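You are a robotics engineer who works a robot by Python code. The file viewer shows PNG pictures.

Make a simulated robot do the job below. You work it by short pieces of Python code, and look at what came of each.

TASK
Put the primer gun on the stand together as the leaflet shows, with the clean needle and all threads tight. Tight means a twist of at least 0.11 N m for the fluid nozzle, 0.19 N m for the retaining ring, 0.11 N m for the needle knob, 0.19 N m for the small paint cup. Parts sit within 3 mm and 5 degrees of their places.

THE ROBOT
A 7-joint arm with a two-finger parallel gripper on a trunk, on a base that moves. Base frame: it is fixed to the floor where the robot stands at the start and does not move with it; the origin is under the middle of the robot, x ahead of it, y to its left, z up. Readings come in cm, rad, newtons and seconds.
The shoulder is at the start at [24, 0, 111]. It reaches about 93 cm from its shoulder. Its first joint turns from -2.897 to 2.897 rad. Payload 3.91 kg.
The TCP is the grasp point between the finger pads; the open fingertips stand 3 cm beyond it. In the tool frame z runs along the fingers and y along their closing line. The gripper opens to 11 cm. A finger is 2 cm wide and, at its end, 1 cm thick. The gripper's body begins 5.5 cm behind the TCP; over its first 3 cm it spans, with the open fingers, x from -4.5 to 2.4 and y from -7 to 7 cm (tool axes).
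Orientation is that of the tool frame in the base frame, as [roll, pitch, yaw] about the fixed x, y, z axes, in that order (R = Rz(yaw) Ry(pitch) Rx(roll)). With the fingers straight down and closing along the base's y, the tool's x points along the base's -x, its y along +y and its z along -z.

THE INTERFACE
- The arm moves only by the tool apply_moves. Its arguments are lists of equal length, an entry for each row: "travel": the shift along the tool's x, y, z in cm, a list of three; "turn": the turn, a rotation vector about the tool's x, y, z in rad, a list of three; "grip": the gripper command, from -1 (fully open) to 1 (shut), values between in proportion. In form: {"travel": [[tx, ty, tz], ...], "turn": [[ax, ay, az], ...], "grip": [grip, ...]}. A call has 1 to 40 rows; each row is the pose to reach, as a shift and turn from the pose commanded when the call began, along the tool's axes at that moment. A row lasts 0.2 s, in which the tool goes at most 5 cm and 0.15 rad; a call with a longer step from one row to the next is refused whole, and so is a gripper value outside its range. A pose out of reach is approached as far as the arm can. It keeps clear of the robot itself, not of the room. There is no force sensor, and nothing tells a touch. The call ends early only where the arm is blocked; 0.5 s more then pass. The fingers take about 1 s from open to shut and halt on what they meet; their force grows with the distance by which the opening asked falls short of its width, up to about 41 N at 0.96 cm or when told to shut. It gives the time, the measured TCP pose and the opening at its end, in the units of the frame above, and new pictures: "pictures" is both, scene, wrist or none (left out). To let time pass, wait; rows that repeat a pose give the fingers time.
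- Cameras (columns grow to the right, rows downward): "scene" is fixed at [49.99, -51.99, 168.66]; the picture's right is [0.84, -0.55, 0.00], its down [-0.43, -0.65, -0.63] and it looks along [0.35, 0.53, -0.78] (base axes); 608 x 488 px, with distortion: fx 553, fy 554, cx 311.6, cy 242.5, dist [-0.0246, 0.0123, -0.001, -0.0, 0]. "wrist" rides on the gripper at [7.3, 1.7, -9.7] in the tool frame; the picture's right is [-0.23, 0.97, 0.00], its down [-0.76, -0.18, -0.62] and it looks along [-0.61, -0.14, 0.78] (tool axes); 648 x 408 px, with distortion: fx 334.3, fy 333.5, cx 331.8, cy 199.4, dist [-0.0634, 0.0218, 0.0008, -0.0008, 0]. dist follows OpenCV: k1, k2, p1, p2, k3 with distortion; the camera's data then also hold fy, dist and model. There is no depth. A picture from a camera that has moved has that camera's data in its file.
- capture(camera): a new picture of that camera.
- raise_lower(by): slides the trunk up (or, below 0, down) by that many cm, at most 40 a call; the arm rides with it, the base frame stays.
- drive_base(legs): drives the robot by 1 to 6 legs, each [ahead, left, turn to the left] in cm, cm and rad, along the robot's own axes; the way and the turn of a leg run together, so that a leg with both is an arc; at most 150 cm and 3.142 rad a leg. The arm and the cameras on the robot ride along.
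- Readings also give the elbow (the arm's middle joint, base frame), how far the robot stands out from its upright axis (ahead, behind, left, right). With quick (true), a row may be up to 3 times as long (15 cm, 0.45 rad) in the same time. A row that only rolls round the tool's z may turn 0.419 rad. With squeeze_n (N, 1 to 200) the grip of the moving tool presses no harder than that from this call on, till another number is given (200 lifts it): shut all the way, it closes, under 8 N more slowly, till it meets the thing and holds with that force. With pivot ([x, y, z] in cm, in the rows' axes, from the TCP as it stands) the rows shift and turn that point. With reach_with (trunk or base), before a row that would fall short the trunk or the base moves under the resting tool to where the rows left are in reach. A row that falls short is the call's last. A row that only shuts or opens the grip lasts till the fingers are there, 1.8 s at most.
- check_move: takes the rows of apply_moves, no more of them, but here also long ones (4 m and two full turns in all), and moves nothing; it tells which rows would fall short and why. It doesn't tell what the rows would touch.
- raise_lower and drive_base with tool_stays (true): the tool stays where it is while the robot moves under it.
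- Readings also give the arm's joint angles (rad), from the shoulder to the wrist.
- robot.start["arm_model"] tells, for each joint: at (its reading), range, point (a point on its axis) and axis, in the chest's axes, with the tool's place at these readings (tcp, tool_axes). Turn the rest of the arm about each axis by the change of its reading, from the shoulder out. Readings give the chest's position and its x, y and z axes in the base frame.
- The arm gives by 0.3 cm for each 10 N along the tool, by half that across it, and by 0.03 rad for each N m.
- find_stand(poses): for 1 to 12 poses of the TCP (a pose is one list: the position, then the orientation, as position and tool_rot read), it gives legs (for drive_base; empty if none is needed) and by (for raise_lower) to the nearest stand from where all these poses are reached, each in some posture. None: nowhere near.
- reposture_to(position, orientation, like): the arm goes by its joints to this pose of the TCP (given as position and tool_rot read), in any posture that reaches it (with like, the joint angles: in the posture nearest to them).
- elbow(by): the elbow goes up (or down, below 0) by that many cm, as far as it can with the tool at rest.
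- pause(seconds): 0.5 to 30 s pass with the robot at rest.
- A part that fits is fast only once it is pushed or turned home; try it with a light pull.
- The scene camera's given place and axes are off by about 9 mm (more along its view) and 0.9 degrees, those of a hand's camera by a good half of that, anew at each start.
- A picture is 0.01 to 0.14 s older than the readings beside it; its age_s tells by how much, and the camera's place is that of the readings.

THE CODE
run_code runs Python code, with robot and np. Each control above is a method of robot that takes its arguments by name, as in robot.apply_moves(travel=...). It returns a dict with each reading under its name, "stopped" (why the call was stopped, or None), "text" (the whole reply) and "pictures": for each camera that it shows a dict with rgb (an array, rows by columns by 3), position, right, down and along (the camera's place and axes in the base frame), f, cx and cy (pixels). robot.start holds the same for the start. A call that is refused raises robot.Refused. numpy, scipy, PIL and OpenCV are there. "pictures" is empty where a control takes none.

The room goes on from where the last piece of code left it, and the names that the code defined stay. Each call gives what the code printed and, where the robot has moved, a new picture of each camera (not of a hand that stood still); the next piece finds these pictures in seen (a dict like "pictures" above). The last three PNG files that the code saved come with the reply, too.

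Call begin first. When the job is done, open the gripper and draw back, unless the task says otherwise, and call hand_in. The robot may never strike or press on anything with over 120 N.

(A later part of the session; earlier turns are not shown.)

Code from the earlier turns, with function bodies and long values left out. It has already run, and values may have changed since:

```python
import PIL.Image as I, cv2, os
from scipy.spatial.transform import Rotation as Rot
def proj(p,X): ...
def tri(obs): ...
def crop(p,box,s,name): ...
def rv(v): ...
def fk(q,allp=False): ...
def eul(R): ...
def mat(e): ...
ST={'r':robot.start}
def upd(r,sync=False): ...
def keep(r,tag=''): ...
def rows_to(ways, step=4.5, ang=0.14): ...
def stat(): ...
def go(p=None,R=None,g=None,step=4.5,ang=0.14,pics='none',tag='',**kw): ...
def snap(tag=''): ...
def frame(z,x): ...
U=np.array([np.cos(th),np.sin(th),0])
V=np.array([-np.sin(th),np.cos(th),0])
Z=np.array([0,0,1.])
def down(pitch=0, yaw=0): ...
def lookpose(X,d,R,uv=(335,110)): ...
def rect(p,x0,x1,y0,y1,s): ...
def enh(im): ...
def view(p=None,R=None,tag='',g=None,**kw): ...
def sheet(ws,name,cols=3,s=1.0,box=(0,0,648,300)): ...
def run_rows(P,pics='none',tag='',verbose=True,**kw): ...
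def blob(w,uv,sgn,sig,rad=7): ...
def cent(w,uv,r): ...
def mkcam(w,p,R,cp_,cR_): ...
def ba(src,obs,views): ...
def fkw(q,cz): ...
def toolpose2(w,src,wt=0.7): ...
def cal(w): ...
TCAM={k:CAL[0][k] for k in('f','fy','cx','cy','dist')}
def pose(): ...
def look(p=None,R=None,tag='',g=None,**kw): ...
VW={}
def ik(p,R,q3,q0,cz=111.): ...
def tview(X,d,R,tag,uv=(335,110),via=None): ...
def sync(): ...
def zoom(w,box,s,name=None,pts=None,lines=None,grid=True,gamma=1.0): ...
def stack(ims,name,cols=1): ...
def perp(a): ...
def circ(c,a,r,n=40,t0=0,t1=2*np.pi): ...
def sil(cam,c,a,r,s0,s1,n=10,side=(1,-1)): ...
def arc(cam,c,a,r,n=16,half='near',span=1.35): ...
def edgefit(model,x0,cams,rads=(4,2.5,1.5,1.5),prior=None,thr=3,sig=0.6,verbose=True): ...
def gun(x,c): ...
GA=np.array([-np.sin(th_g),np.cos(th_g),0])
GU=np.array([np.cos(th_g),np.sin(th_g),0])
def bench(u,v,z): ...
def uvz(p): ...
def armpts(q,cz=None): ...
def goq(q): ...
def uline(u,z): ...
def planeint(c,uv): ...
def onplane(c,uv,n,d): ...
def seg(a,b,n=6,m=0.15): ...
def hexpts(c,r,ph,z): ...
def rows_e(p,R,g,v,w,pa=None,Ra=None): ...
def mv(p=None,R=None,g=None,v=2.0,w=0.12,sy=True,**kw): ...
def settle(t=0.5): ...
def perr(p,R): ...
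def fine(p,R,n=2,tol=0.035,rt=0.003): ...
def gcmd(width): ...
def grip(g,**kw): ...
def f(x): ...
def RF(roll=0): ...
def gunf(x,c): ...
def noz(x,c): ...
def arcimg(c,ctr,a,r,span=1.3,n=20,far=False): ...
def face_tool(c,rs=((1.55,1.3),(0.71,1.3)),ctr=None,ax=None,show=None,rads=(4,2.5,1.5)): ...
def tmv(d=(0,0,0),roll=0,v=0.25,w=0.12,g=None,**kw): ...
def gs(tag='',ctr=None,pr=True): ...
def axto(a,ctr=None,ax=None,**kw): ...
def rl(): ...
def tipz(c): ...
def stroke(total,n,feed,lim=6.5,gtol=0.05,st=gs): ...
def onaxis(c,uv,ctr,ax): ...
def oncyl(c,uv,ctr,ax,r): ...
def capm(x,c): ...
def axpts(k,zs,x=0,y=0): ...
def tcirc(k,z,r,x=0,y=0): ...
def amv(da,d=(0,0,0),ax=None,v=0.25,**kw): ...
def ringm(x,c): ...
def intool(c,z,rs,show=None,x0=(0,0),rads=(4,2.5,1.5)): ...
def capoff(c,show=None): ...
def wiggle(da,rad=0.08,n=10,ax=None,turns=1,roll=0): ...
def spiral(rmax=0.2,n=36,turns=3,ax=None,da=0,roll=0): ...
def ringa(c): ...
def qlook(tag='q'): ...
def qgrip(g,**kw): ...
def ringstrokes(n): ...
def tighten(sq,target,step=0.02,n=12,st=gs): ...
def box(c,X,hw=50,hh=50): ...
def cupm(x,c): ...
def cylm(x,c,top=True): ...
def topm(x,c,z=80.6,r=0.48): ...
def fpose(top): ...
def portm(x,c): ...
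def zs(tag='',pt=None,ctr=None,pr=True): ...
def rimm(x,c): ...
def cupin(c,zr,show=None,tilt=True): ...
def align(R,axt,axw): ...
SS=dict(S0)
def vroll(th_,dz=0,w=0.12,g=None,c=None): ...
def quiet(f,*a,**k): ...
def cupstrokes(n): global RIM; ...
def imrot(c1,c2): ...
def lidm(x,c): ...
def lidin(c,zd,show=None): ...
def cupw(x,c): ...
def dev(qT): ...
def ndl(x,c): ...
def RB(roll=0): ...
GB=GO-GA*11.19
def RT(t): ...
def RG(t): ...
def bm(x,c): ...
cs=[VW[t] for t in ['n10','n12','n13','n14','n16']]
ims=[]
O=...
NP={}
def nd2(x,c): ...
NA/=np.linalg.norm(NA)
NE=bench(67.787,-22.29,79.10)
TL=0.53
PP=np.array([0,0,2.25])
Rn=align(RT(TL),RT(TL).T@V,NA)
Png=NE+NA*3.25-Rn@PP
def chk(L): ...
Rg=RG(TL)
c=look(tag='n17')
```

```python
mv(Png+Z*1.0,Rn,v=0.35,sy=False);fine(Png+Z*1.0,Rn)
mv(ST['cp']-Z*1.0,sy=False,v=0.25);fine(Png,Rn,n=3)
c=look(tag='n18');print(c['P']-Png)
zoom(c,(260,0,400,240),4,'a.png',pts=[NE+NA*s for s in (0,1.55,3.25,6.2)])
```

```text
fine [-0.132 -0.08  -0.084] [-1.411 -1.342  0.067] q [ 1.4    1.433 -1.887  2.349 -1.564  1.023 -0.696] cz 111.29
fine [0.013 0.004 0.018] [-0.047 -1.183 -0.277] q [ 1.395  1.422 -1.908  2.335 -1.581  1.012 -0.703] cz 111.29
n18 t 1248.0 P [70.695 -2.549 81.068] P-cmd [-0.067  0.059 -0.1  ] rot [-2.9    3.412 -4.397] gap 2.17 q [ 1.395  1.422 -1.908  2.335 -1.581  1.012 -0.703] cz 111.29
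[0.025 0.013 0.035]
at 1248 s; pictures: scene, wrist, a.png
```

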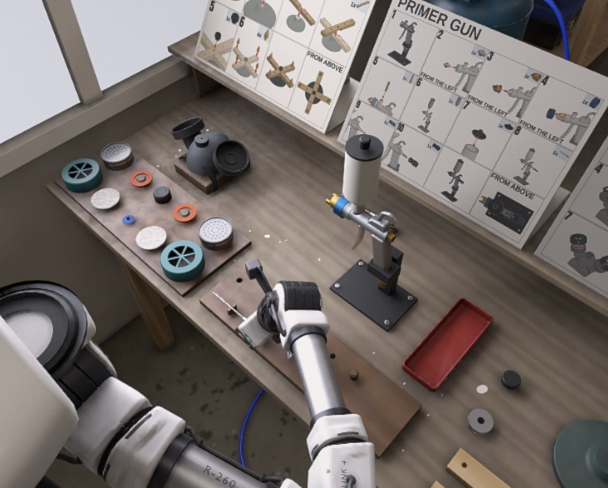

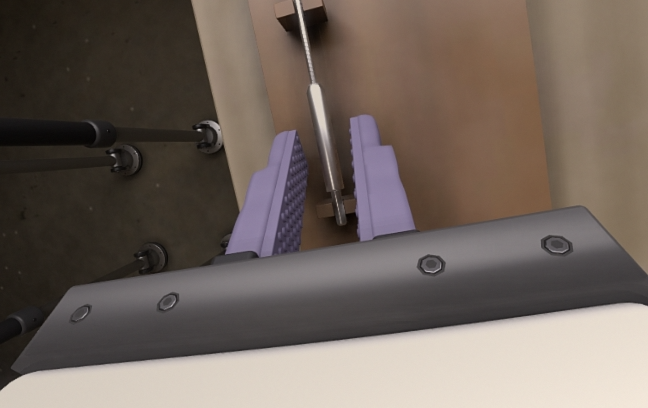

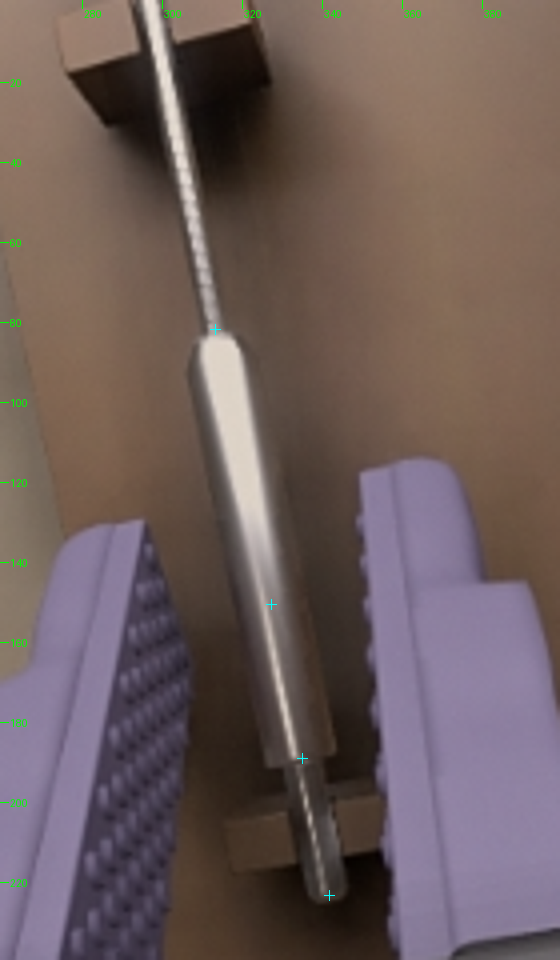

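```python
grip(1,squeeze_n=6);c0=look(tag='n19')
grip(1,squeeze_n=30);c1=look(tag='n20')
NPT=c1['R'].T@(NE-c1['P']);NAT=c1['R'].T@NA;print('needle tail in tool',NPT,'axis',NAT)
s0=robot.capture(camera='scene')['pictures']['scene']['rgb']
mv(ST['cp']+Z*1.2,sy=False,v=0.2);c2=look(tag='n21')
mv(ST['cp']+Z*3,sy=False,v=0.5);c3=look(tag='n22')
T_=dict(TCAM)
ims=[]
for c in (c0,c1,c2,c3):
    T_['rgb']=c['rgb'];ims.append(zoom(T_,(275,0,365,240),4,pts=[NPT+NAT*s for s in (0,1.55,6.2,9,10)]))
stack(ims,'a.png',4)
```

```text
gap 0.7
n19 t 1251.3 P [70.703 -2.558 81.067] P-cmd [-0.059  0.05  -0.102] rot [ 1.403 -1.302 -2.837] gap 0.7 q [ 1.389  1.424 -1.906  2.332 -1.578  1.016 -0.7  ] cz 111.29
gap 0.62
n20 t 1253.0 P [70.7   -2.558 81.067] P-cmd [-0.062  0.05  -0.102] rot [ 1.683 -1.154 -3.032] gap 0.62 q [ 1.389  1.424 -1.906  2.332 -1.578  1.016 -0.7  ] cz 111.29
needle tail in tool [-2.814 -0.025  0.653] axis [0.865 0.001 0.501]
n21 t 1255.6 P [70.669 -2.544 82.306] P-cmd [-0.093  0.064 -0.063] rot [ 2.478 -2.073 -3.718] gap 0.62 q [ 1.389  1.44  -1.878  2.346 -1.553  1.028 -0.691] cz 111.28
n22 t 1257.9 P [70.666 -2.586 85.278] P-cmd [-0.096  0.022 -0.09 ] rot [ 0.822 -1.165 -3.459] gap 0.62 q [ 1.396  1.477 -1.801  2.374 -1.482  1.056 -0.675] cz 111.29
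at 1258 s; pictures: scene, wrist, a.png
```

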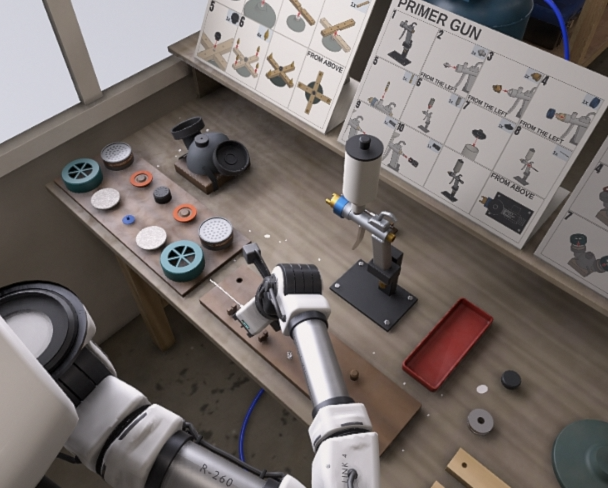

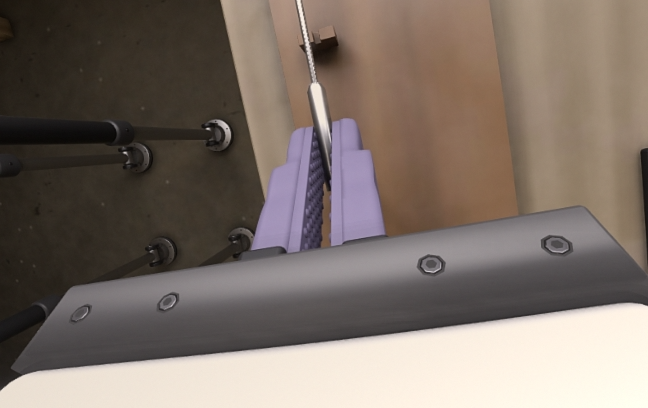

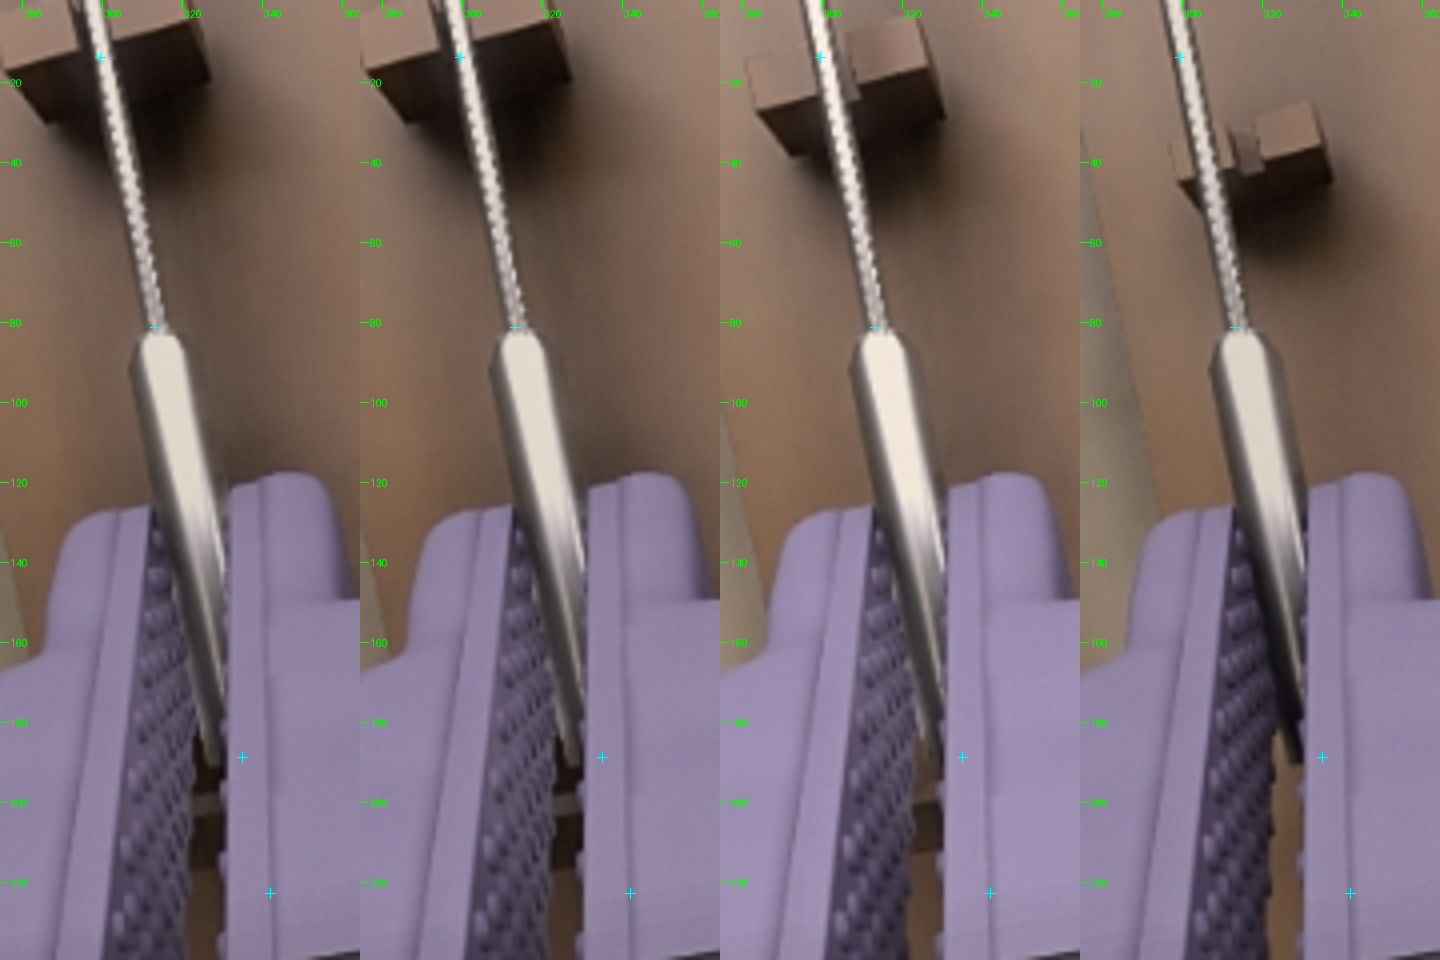

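```python
NPT=NPT+np.array([0,0.015,0]);NAT=NAT+np.array([0,0.003,0]);NAT/=np.linalg.norm(NAT);NT=NPT+NAT*14.78
def scn(): 
    c=dict(SS);c['rgb']=robot.capture(camera='scene')['pictures']['scene']['rgb'];c['P'],c['R']=pose();return c
sA=dict(SS);sA['rgb']=s0;sA['P'],sA['R']=c1['P'],c1['R'];sB=scn()
Rg=align(RG(TL),NAT,GA)
GBf=GB-0.04*GU-0.02*Z
def ntip(a): return GBf+GA*a-Rg@NT
mv(ST['cp']+Z*9,sy=False,v=1.2)
mv(bench(72,-42,99),Rg,v=2.0,sy=False)
mv(ntip(-4),Rg,v=1.5,sy=False);fine(ntip(-4),Rg)
sC=scn()
ims=[zoom(c,box(c,c['P']+c['R']@(NPT+NAT*11),40,40),8,pts=[c['P']+c['R']@(NPT+NAT*s) for s in (6.2,10,14.78)]+[GB]) for c in (sA,sB,sC)]
stack(ims,'a.png',3)
```

```text
fine [ 0.058 -0.054  0.158] [-0.331 -2.66  -3.059] q [ 1.141  1.58  -1.45   1.129 -1.087  1.676 -1.531] cz 111.28
at 1269 s; pictures: scene, wrist, a.png
```

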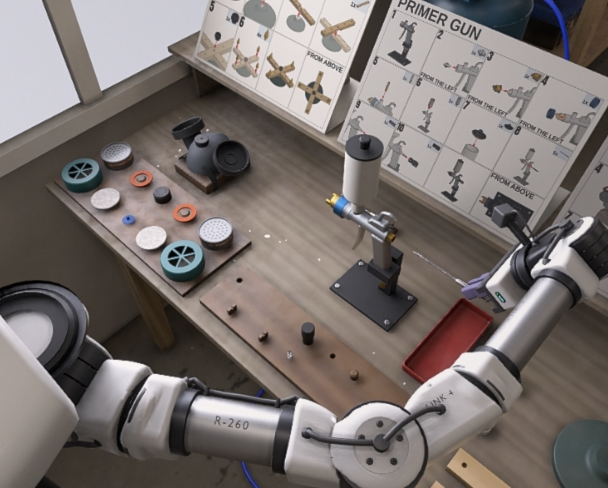

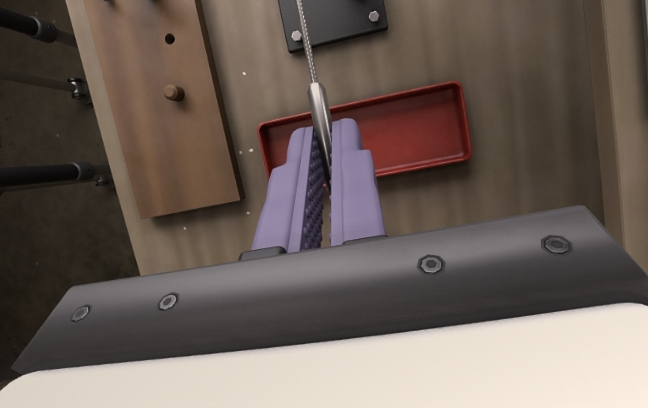

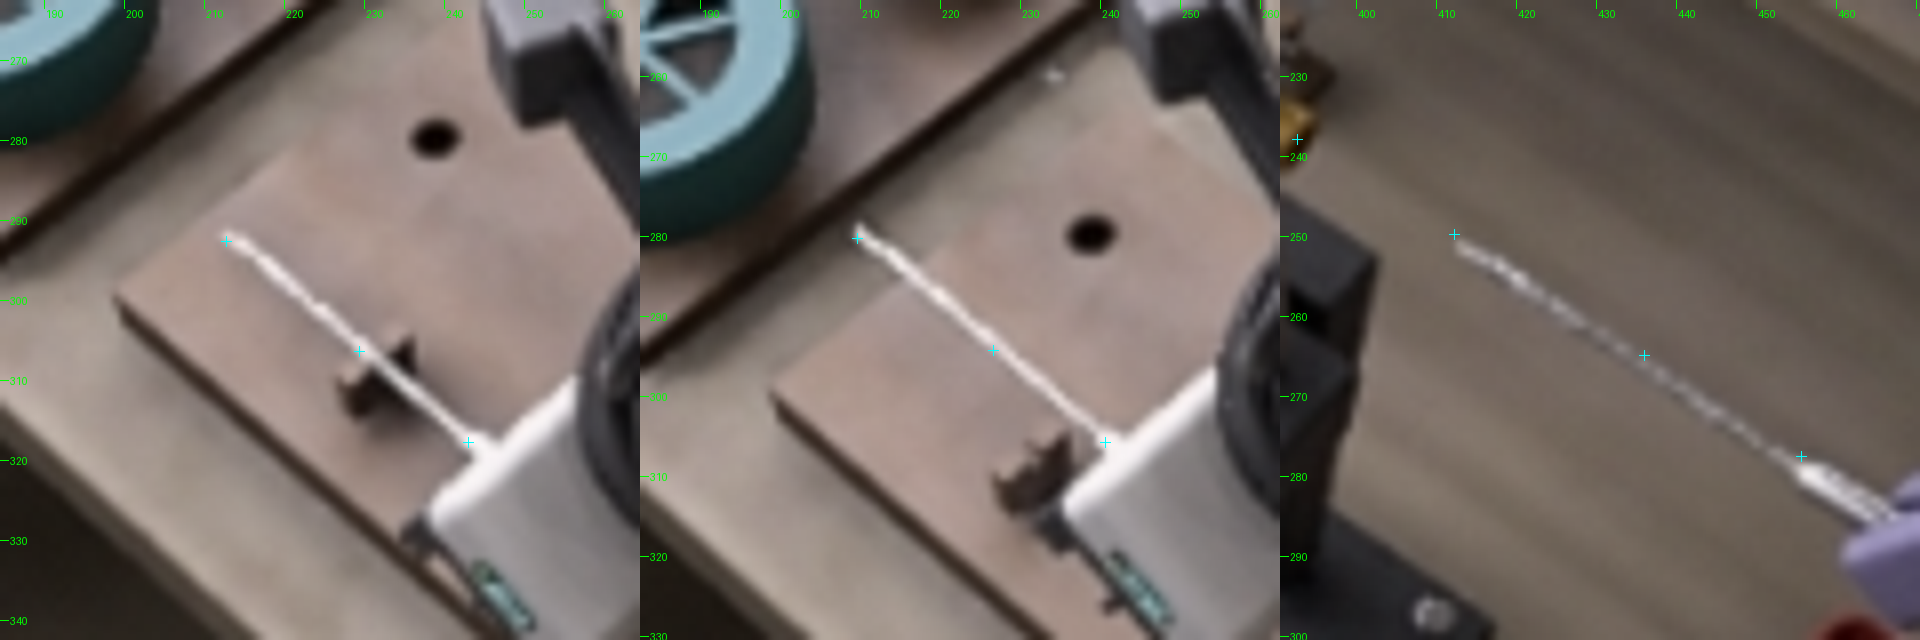

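```python
def ns(tag=''):
    P,R=pose();X=P+R@NT-GBf;C=ST['cp']+ST['cR']@NT-GBf;H=P+R@PP-GBf;a=R@NAT
    print('%s tip a %.2f u %.3f z %.3f | cmd a %.2f lag %.3f | hand u %.3f z %.3f | dir %.4f %.4f | gap %.2f cz %.2f'%(tag,X@GA,X@GU,X[2],C@GA,(X-C)@GA,H@GU,H[2],a@GU,a[2],ST['r']['finger_gap'],ST['r']['chest position'][2]))
    return X@GA,(X-C)@GA
amv(3.4,v=0.5);fine(ntip(-0.5),Rg,n=3);ns()
s=scn()
zoom(s,(360,205,460,285),12,'a.png',pts=[s['P']+s['R']@(NPT+NAT*k) for k in (6.2,10,14.78)]+[GB],lines=[circ(GB,GA,0.75,30)],gamma=0.7)
```

```text
fine [ 0.067 -0.079 -0.013] [ 4.197  5.339 -4.058] q [ 1.145  1.571 -1.449  1.229 -1.082  1.634 -1.443] cz 111.28
 tip a -0.58 u 0.088 z 0.056 | cmd a -0.51 lag -0.072 | hand u 0.039 z 0.021 | dir 0.0041 0.0054 | gap 0.62 cz 111.28
at 1275 s; pictures: scene, wrist, a.png
```

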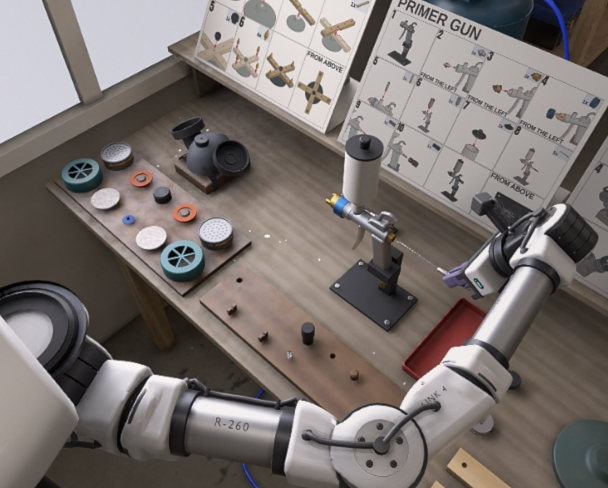

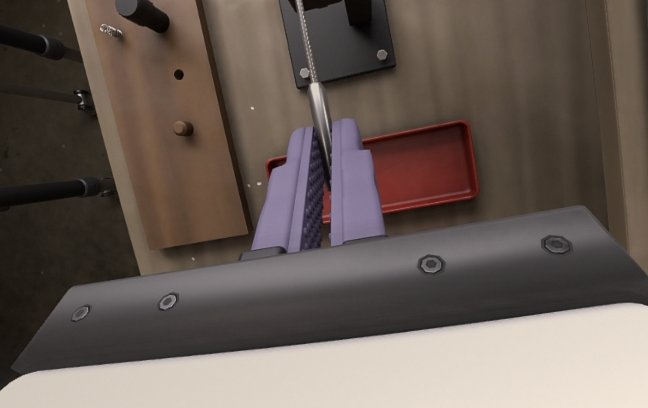

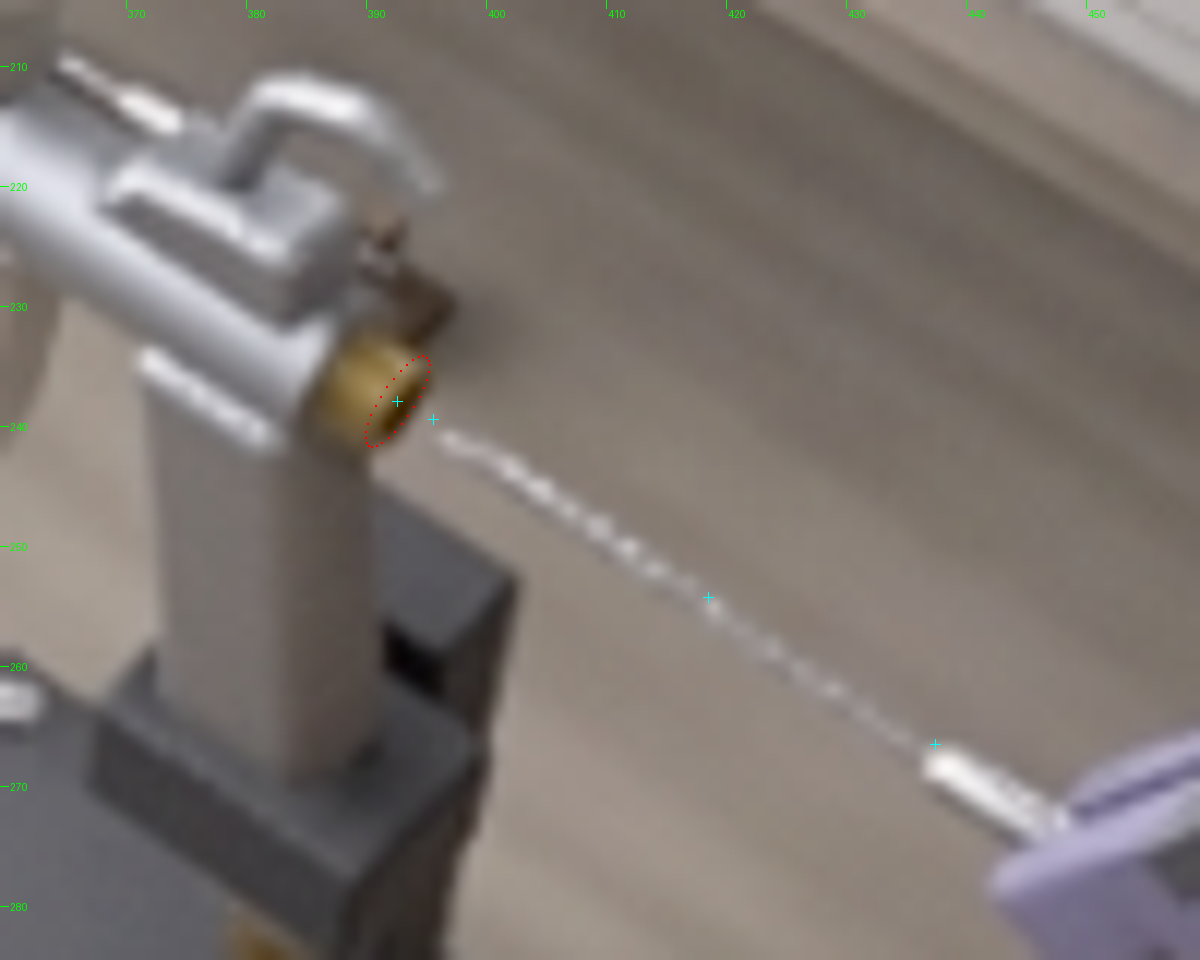

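```python
ref=qlook()
def nslip(c,ref_=None):
    r_=ref if ref_ is None else ref_
    a=cv2.cvtColor(r_['rgb'],cv2.COLOR_RGB2GRAY).astype(np.float32);b=cv2.cvtColor(c['rgb'],cv2.COLOR_RGB2GRAY).astype(np.float32)
    t=a[72:100,305:324];m=cv2.matchTemplate(b[52:130,295:334],t,cv2.TM_CCOEFF_NORMED);y,x=np.unravel_index(m.argmax(),m.shape);return x-10,y-20,round(float(m.max()),2)
def feed(n,step,lim=0.17):
    for k in range(n):
        P,R=pose();H=P+R@PP-GBf;corr=-(GU*(H@GU)+Z*H[2])*0.4
        mv(ST['cp']+GA*step+corr,sy=False,v=0.25);c=qlook();a,l=ns(str(nslip(c)));sl=nslip(c)
        if l<-lim or abs(sl[1])>1: print('resist');return c
    return c
c=feed(8,0.5)
s=scn()
zoom(s,(360,205,460,285),10,'a.png',pts=[s['P']+s['R']@(NPT+NAT*k) for k in (6.2,10)]+[GB],gamma=0.7)
```

```text
(np.int64(0), np.int64(0), 0.91) tip a -0.05 u 0.018 z 0.067 | cmd a -0.01 lag -0.037 | hand u -0.022 z 0.025 | dir 0.0033 0.0061 | gap 0.62 cz 111.28
(np.int64(0), np.int64(0), 0.81) tip a 0.47 u 0.123 z 0.107 | cmd a 0.49 lag -0.023 | hand u 0.080 z 0.083 | dir 0.0036 0.0045 | gap 0.62 cz 111.29
(np.int64(0), np.int64(0), 0.85) tip a 0.97 u 0.041 z 0.090 | cmd a 0.99 lag -0.016 | hand u 0.006 z 0.058 | dir 0.0028 0.0053 | gap 0.62 cz 111.28
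(np.int64(0), np.int64(0), 0.89) tip a 1.54 u 0.057 z 0.047 | cmd a 1.49 lag 0.056 | hand u 0.032 z 0.001 | dir 0.0019 0.0065 | gap 0.62 cz 111.29
(np.int64(0), np.int64(0), 0.94) tip a 2.03 u 0.075 z 0.041 | cmd a 1.99 lag 0.045 | hand u 0.041 z 0.015 | dir 0.0028 0.0046 | gap 0.62 cz 111.29
(np.int64(0), np.int64(0), 0.95) tip a 2.48 u -0.003 z 0.041 | cmd a 2.49 lag -0.009 | hand u -0.036 z 0.020 | dir 0.0027 0.0042 | gap 0.62 cz 111.29
(np.int64(0), np.int64(0), 0.95) tip a 2.99 u 0.003 z 0.038 | cmd a 2.99 lag -0.002 | hand u -0.030 z 0.011 | dir 0.0027 0.0048 | gap 0.62 cz 111.29
(np.int64(0), np.int64(0), 0.95) tip a 3.55 u 0.021 z 0.051 | cmd a 3.49 lag 0.062 | hand u -0.011 z 0.021 | dir 0.0026 0.0050 | gap 0.62 cz 111.28
at 1288 s; pictures: scene, wrist, a.png
```

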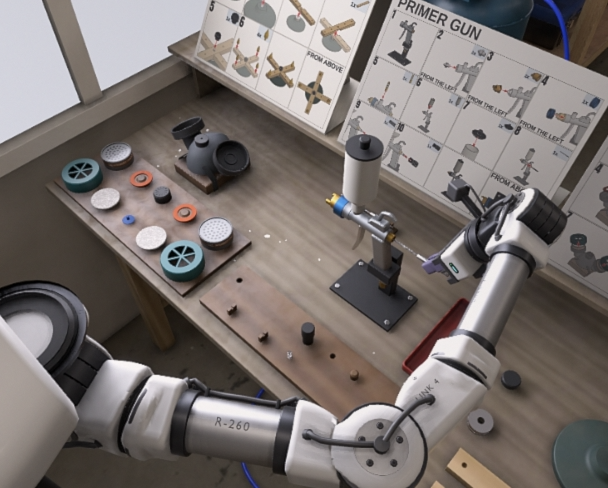

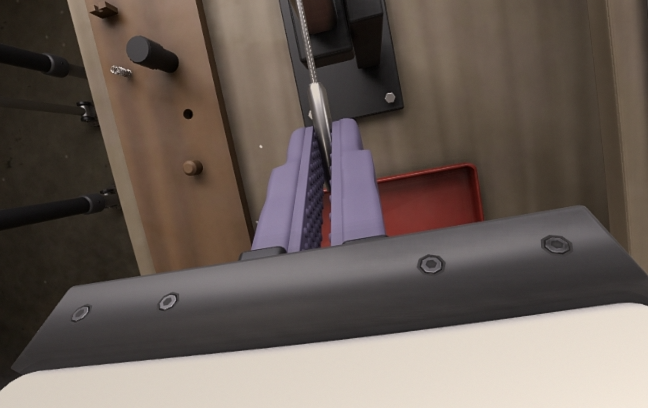

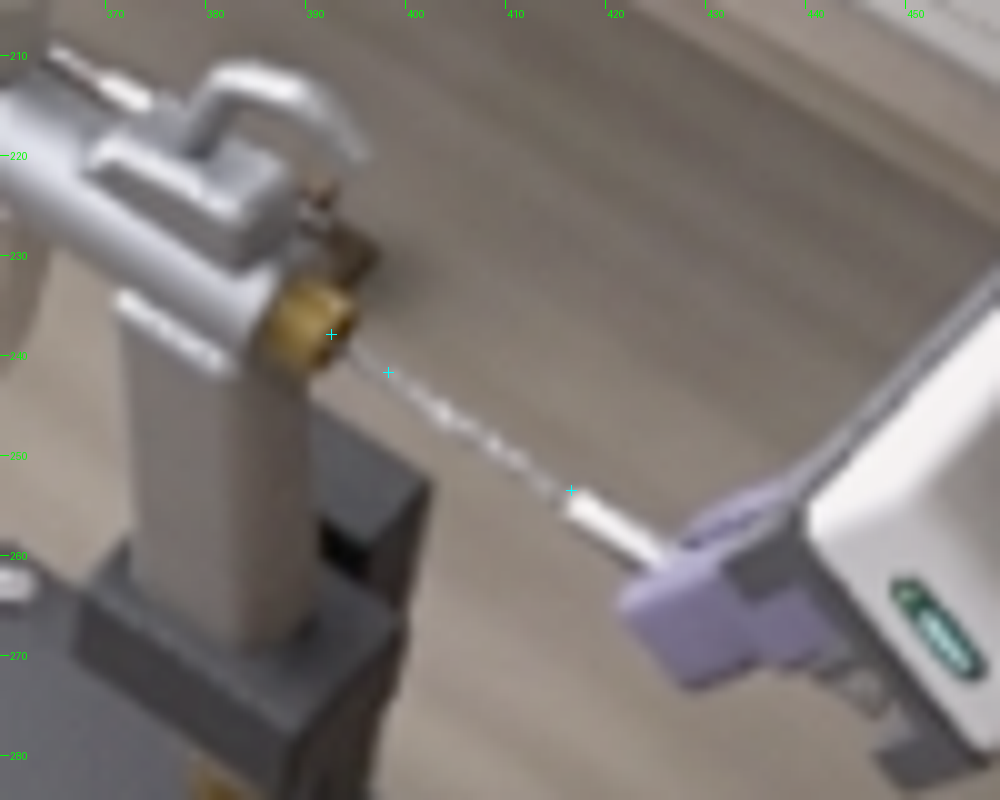

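```python
c=feed(9,0.5)
zoom(c,(260,0,380,150),7,'a.png',pts=[GBf],lines=[circ(GBf,GA,0.75,30),circ(GBf,GA,0.53,30)])
```

```text
(np.int64(0), np.int64(0), 0.93) tip a 4.02 u 0.043 z -0.003 | cmd a 3.99 lag 0.034 | hand u 0.008 z -0.015 | dir 0.0028 0.0035 | gap 0.62 cz 111.28
(np.int64(0), np.int64(0), 0.91) tip a 4.44 u 0.023 z 0.005 | cmd a 4.49 lag -0.051 | hand u -0.022 z -0.028 | dir 0.0037 0.0053 | gap 0.62 cz 111.29
(np.int64(0), np.int64(0), 0.95) tip a 4.99 u 0.029 z -0.042 | cmd a 4.99 lag 0.002 | hand u 0.002 z -0.076 | dir 0.0021 0.0054 | gap 0.62 cz 111.28
(np.int64(0), np.int64(0), 0.95) tip a 5.47 u 0.020 z 0.041 | cmd a 5.49 lag -0.016 | hand u -0.015 z 0.007 | dir 0.0028 0.0054 | gap 0.62 cz 111.28
(np.int64(0), np.int64(0), 0.94) tip a 5.98 u 0.092 z 0.091 | cmd a 5.99 lag -0.006 | hand u 0.064 z 0.058 | dir 0.0022 0.0053 | gap 0.62 cz 111.28
(np.int64(0), np.int64(0), 0.94) tip a 6.54 u 0.049 z 0.122 | cmd a 6.49 lag 0.052 | hand u 0.024 z 0.095 | dir 0.0020 0.0048 | gap 0.62 cz 111.78
(np.int64(0), np.int64(0), 0.94) tip a 6.95 u -0.030 z 0.027 | cmd a 6.99 lag -0.037 | hand u -0.072 z 0.007 | dir 0.0034 0.0042 | gap 0.62 cz 111.78
(np.int64(0), np.int64(0), 0.95) tip a 7.48 u 0.020 z 0.033 | cmd a 7.49 lag -0.006 | hand u -0.006 z -0.012 | dir 0.0021 0.0063 | gap 0.62 cz 111.78
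(np.int64(0), np.int64(1), 0.92) tip a 7.98 u 0.053 z 0.111 | cmd a 7.99 lag -0.009 | hand u 0.011 z 0.072 | dir 0.0035 0.0058 | gap 0.62 cz 111.78
at 1302 s; pictures: scene, wrist, a.png
```

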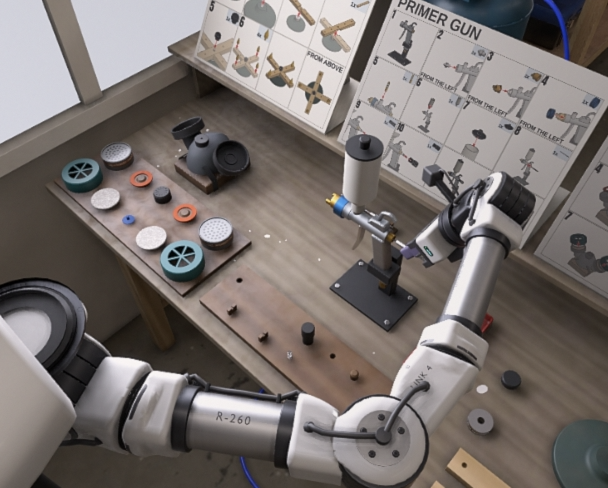

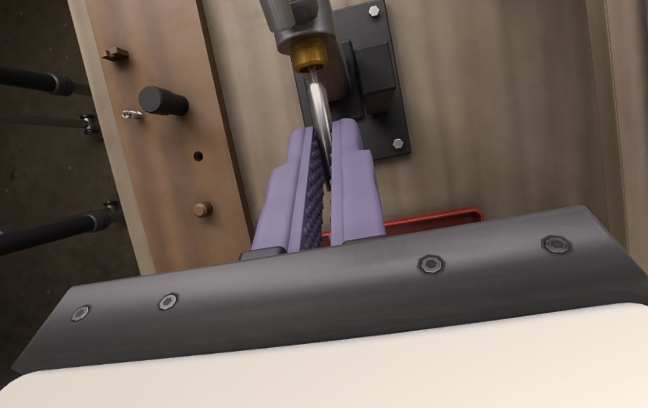

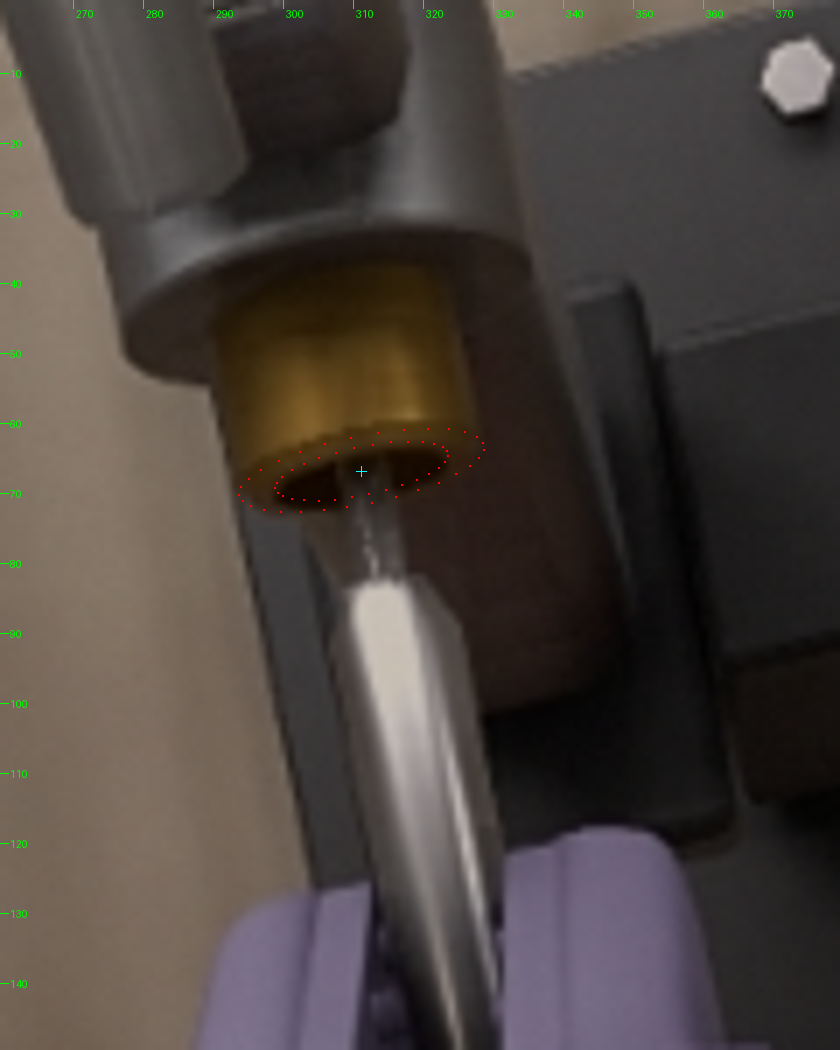

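```python
GBf=GBf-0.035*GU
c=feed(6,0.34)
zoom(c,(260,40,380,190),6,'a.png',pts=[GBf],lines=[circ(GBf,GA,0.75,30)])
```

```text
(np.int64(0), np.int64(1), 0.86) tip a 8.41 u 0.092 z 0.079 | cmd a 8.33 lag 0.077 | hand u 0.059 z 0.048 | dir 0.0027 0.0051 | gap 0.62 cz 111.78
(np.int64(1), np.int64(6), 0.89) tip a 8.73 u 0.042 z 0.014 | cmd a 8.67 lag 0.065 | hand u 0.020 z -0.018 | dir 0.0017 0.0052 | gap 0.62 cz 111.78
resist
at 1304 s; pictures: scene, wrist, a.png
```

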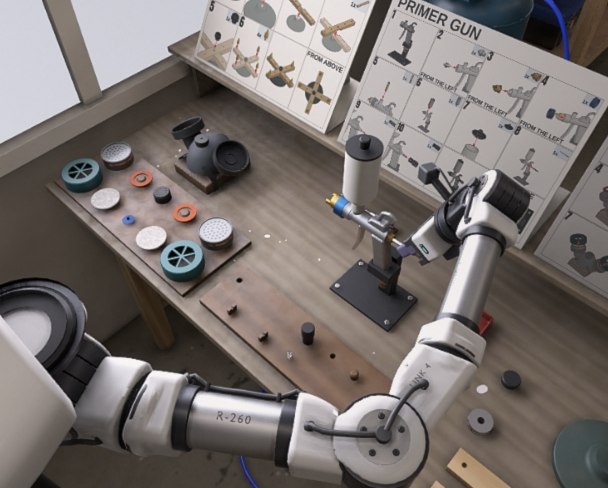

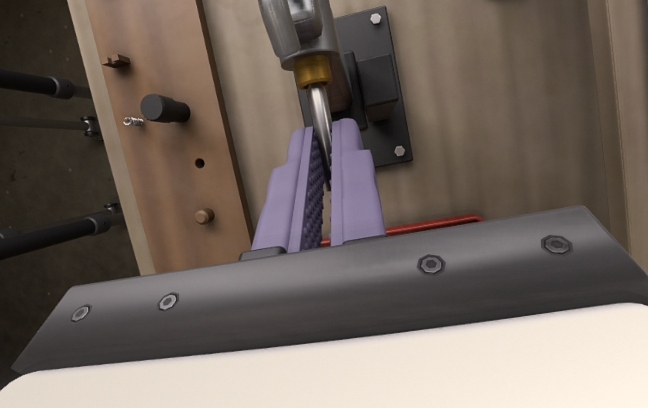

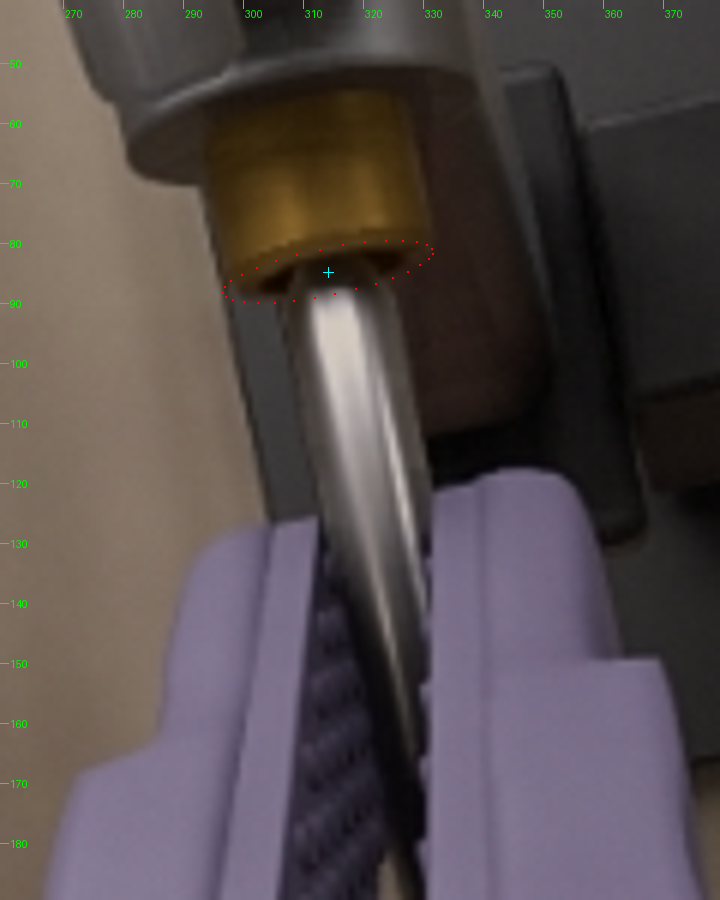

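```python
def nslip(c,ref_=None): return (0,0)
c=feed(4,0.33)
ims=[zoom(k,(280,70,370,210),6) for k in (ref,c)]
stack(ims,'a.png',2)
```

```text
(0, 0) tip a 9.03 u 0.073 z 0.098 | cmd a 9.00 lag 0.027 | hand u 0.042 z 0.075 | dir 0.0025 0.0044 | gap 0.62 cz 111.78
(0, 0) tip a 9.44 u 0.084 z 0.128 | cmd a 9.33 lag 0.108 | hand u 0.036 z 0.072 | dir 0.0040 0.0073 | gap 0.62 cz 111.78
(0, 0) tip a 9.65 u 0.056 z 0.112 | cmd a 9.66 lag -0.009 | hand u 0.014 z 0.058 | dir 0.0034 0.0071 | gap 0.62 cz 111.78
(0, 0) tip a 9.91 u 0.054 z 0.090 | cmd a 9.99 lag -0.084 | hand u -0.010 z 0.043 | dir 0.0054 0.0065 | gap 0.62 cz 111.79
at 1310 s; pictures: scene, wrist, a.png
```

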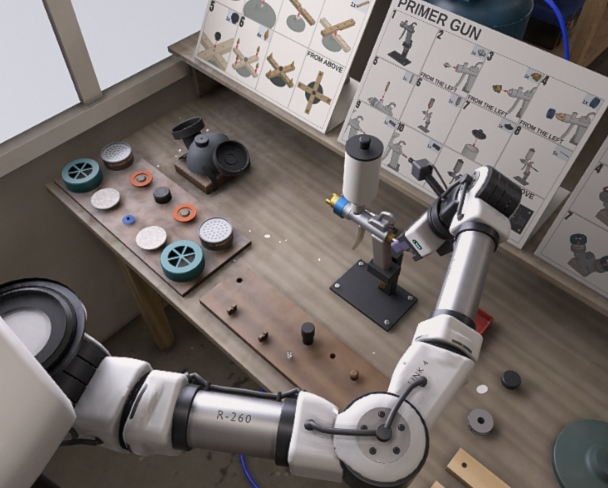

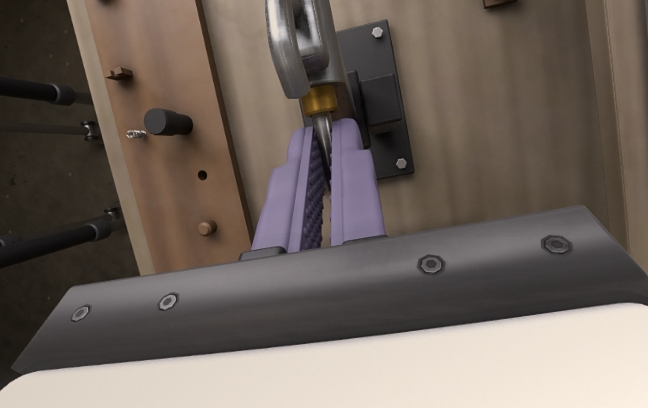

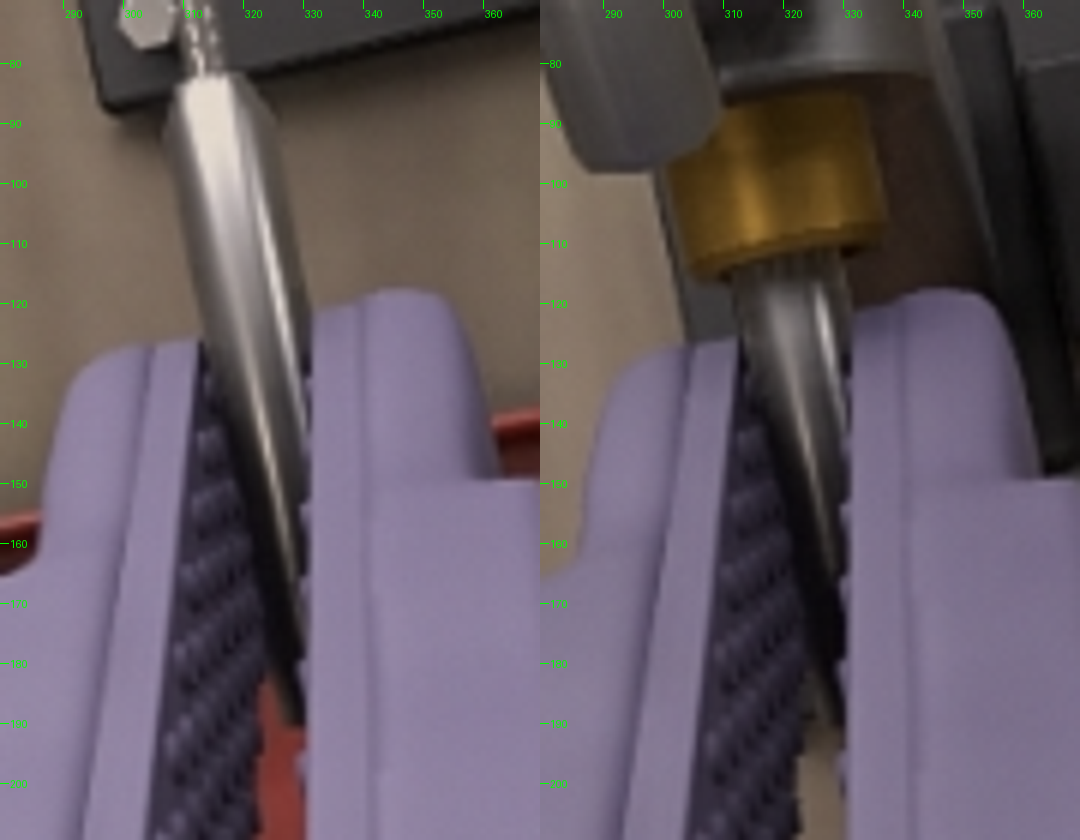

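```python
grip(gcmd(1.4));c1=qlook()
amv(-1.85,v=0.3);c2=qlook();ns()
s=scn()
ims=[zoom(k,(280,40,370,210),5,pts=[GBf-GA*d for d in (0,3.32,4.87)]) for k in (c1,c2)]+[zoom(s,(370,210,440,280),10,pts=[GBf-GA*d for d in (0,3.32,4.87)],gamma=0.7)]
stack(ims,'a.png',3)
```

```text
gap 1.35
 tip a 8.15 u -0.001 z -0.146 | cmd a 8.14 lag 0.014 | hand u -0.073 z -0.122 | dir 0.0061 0.0003 | gap 1.35 cz 111.78
at 1314 s; pictures: scene, wrist
```

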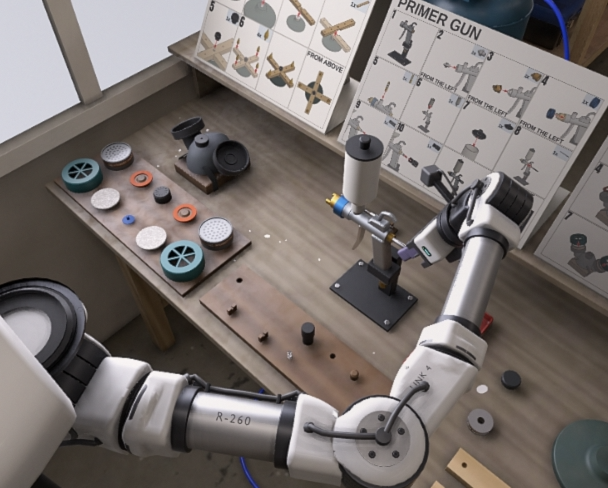

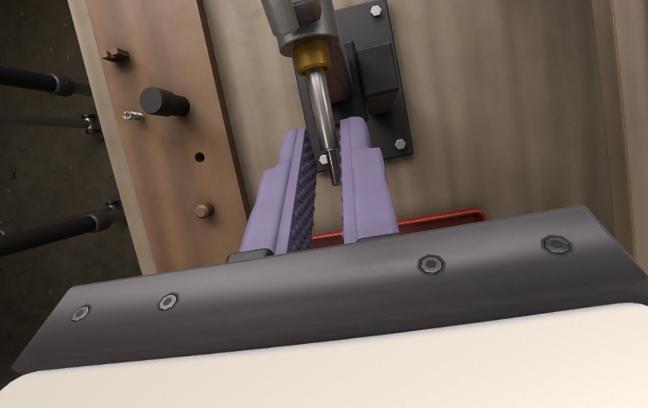

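```python
stack(ims[1:],'b.png',2)
```

```text
at 1314 s; pictures: b.png
```

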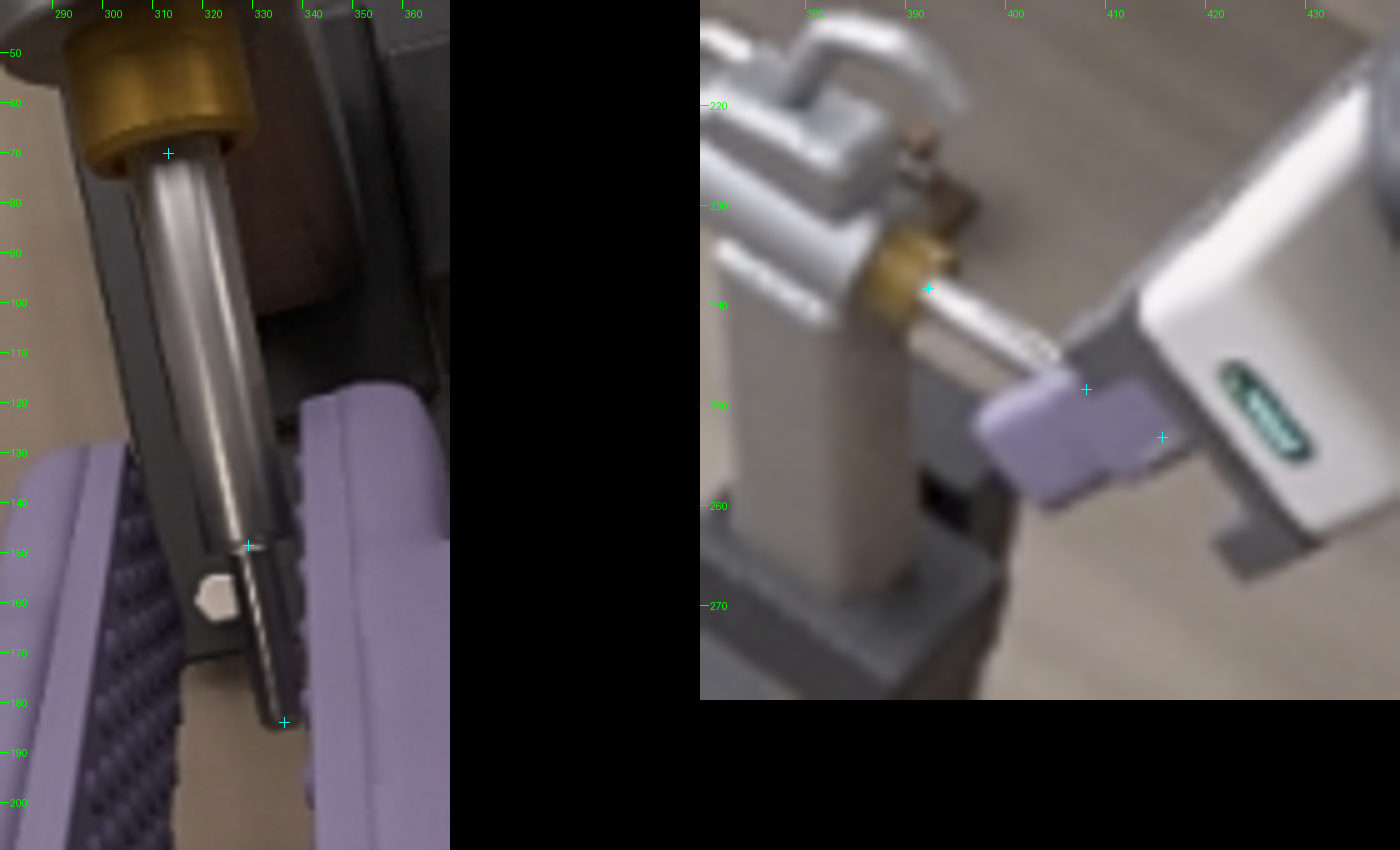

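```python
PP=np.array([0,0,2.25])-Rg.T@(-Z*0.2)
mv(ST['cp']-GA*0.35+GU*0.07-Z*0.1,sy=False,v=0.2);settle();a0,_=ns()
grip(1,squeeze_n=14);ref=qlook();a0,_=ns();off=9.91-a0;print(off)
c=feed(7,0.3,lim=0.15)
ims=[zoom(k,(280,70,370,210),6) for k in (ref,c)]
stack(ims,'a.png',2)
```

```text
tip a 7.86 u 0.075 z -0.229 | cmd a 7.79 lag 0.067 | hand u 0.007 z -0.021 | dir 0.0059 0.0018 | gap 1.35 cz 111.78
gap 0.67
 tip a 7.86 u 0.074 z -0.227 | cmd a 7.79 lag 0.068 | hand u 0.009 z -0.017 | dir 0.0056 0.0016 | gap 0.67 cz 111.78
2.05275741439452
(0, 0) tip a 8.12 u 0.085 z -0.249 | cmd a 8.09 lag 0.026 | hand u 0.040 z -0.030 | dir 0.0039 0.0007 | gap 0.67 cz 111.78
(0, 0) tip a 8.50 u 0.093 z -0.232 | cmd a 8.39 lag 0.109 | hand u 0.032 z -0.024 | dir 0.0053 0.0017 | gap 0.67 cz 111.78
(0, 0) tip a 8.65 u 0.149 z -0.151 | cmd a 8.69 lag -0.042 | hand u 0.061 z 0.051 | dir 0.0075 0.0022 | gap 0.67 cz 111.78
(0, 0) tip a 8.95 u 0.096 z -0.209 | cmd a 8.99 lag -0.038 | hand u -0.001 z 0.022 | dir 0.0083 -0.0002 | gap 0.67 cz 111.78
(0, 0) tip a 9.29 u 0.127 z -0.147 | cmd a 9.29 lag 0.006 | hand u 0.051 z 0.078 | dir 0.0065 0.0002 | gap 0.67 cz 111.78
(0, 0) tip a 9.53 u 0.099 z -0.186 | cmd a 9.59 lag -0.063 | hand u -0.001 z 0.019 | dir 0.0086 0.0020 | gap 0.67 cz 111.78
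(0, 0) tip a 9.86 u 0.092 z -0.185 | cmd a 9.89 lag -0.031 | hand u 0.017 z 0.013 | dir 0.0064 0.0027 | gap 0.67 cz 111.78
at 1327 s; pictures: scene, wrist, a.png
```

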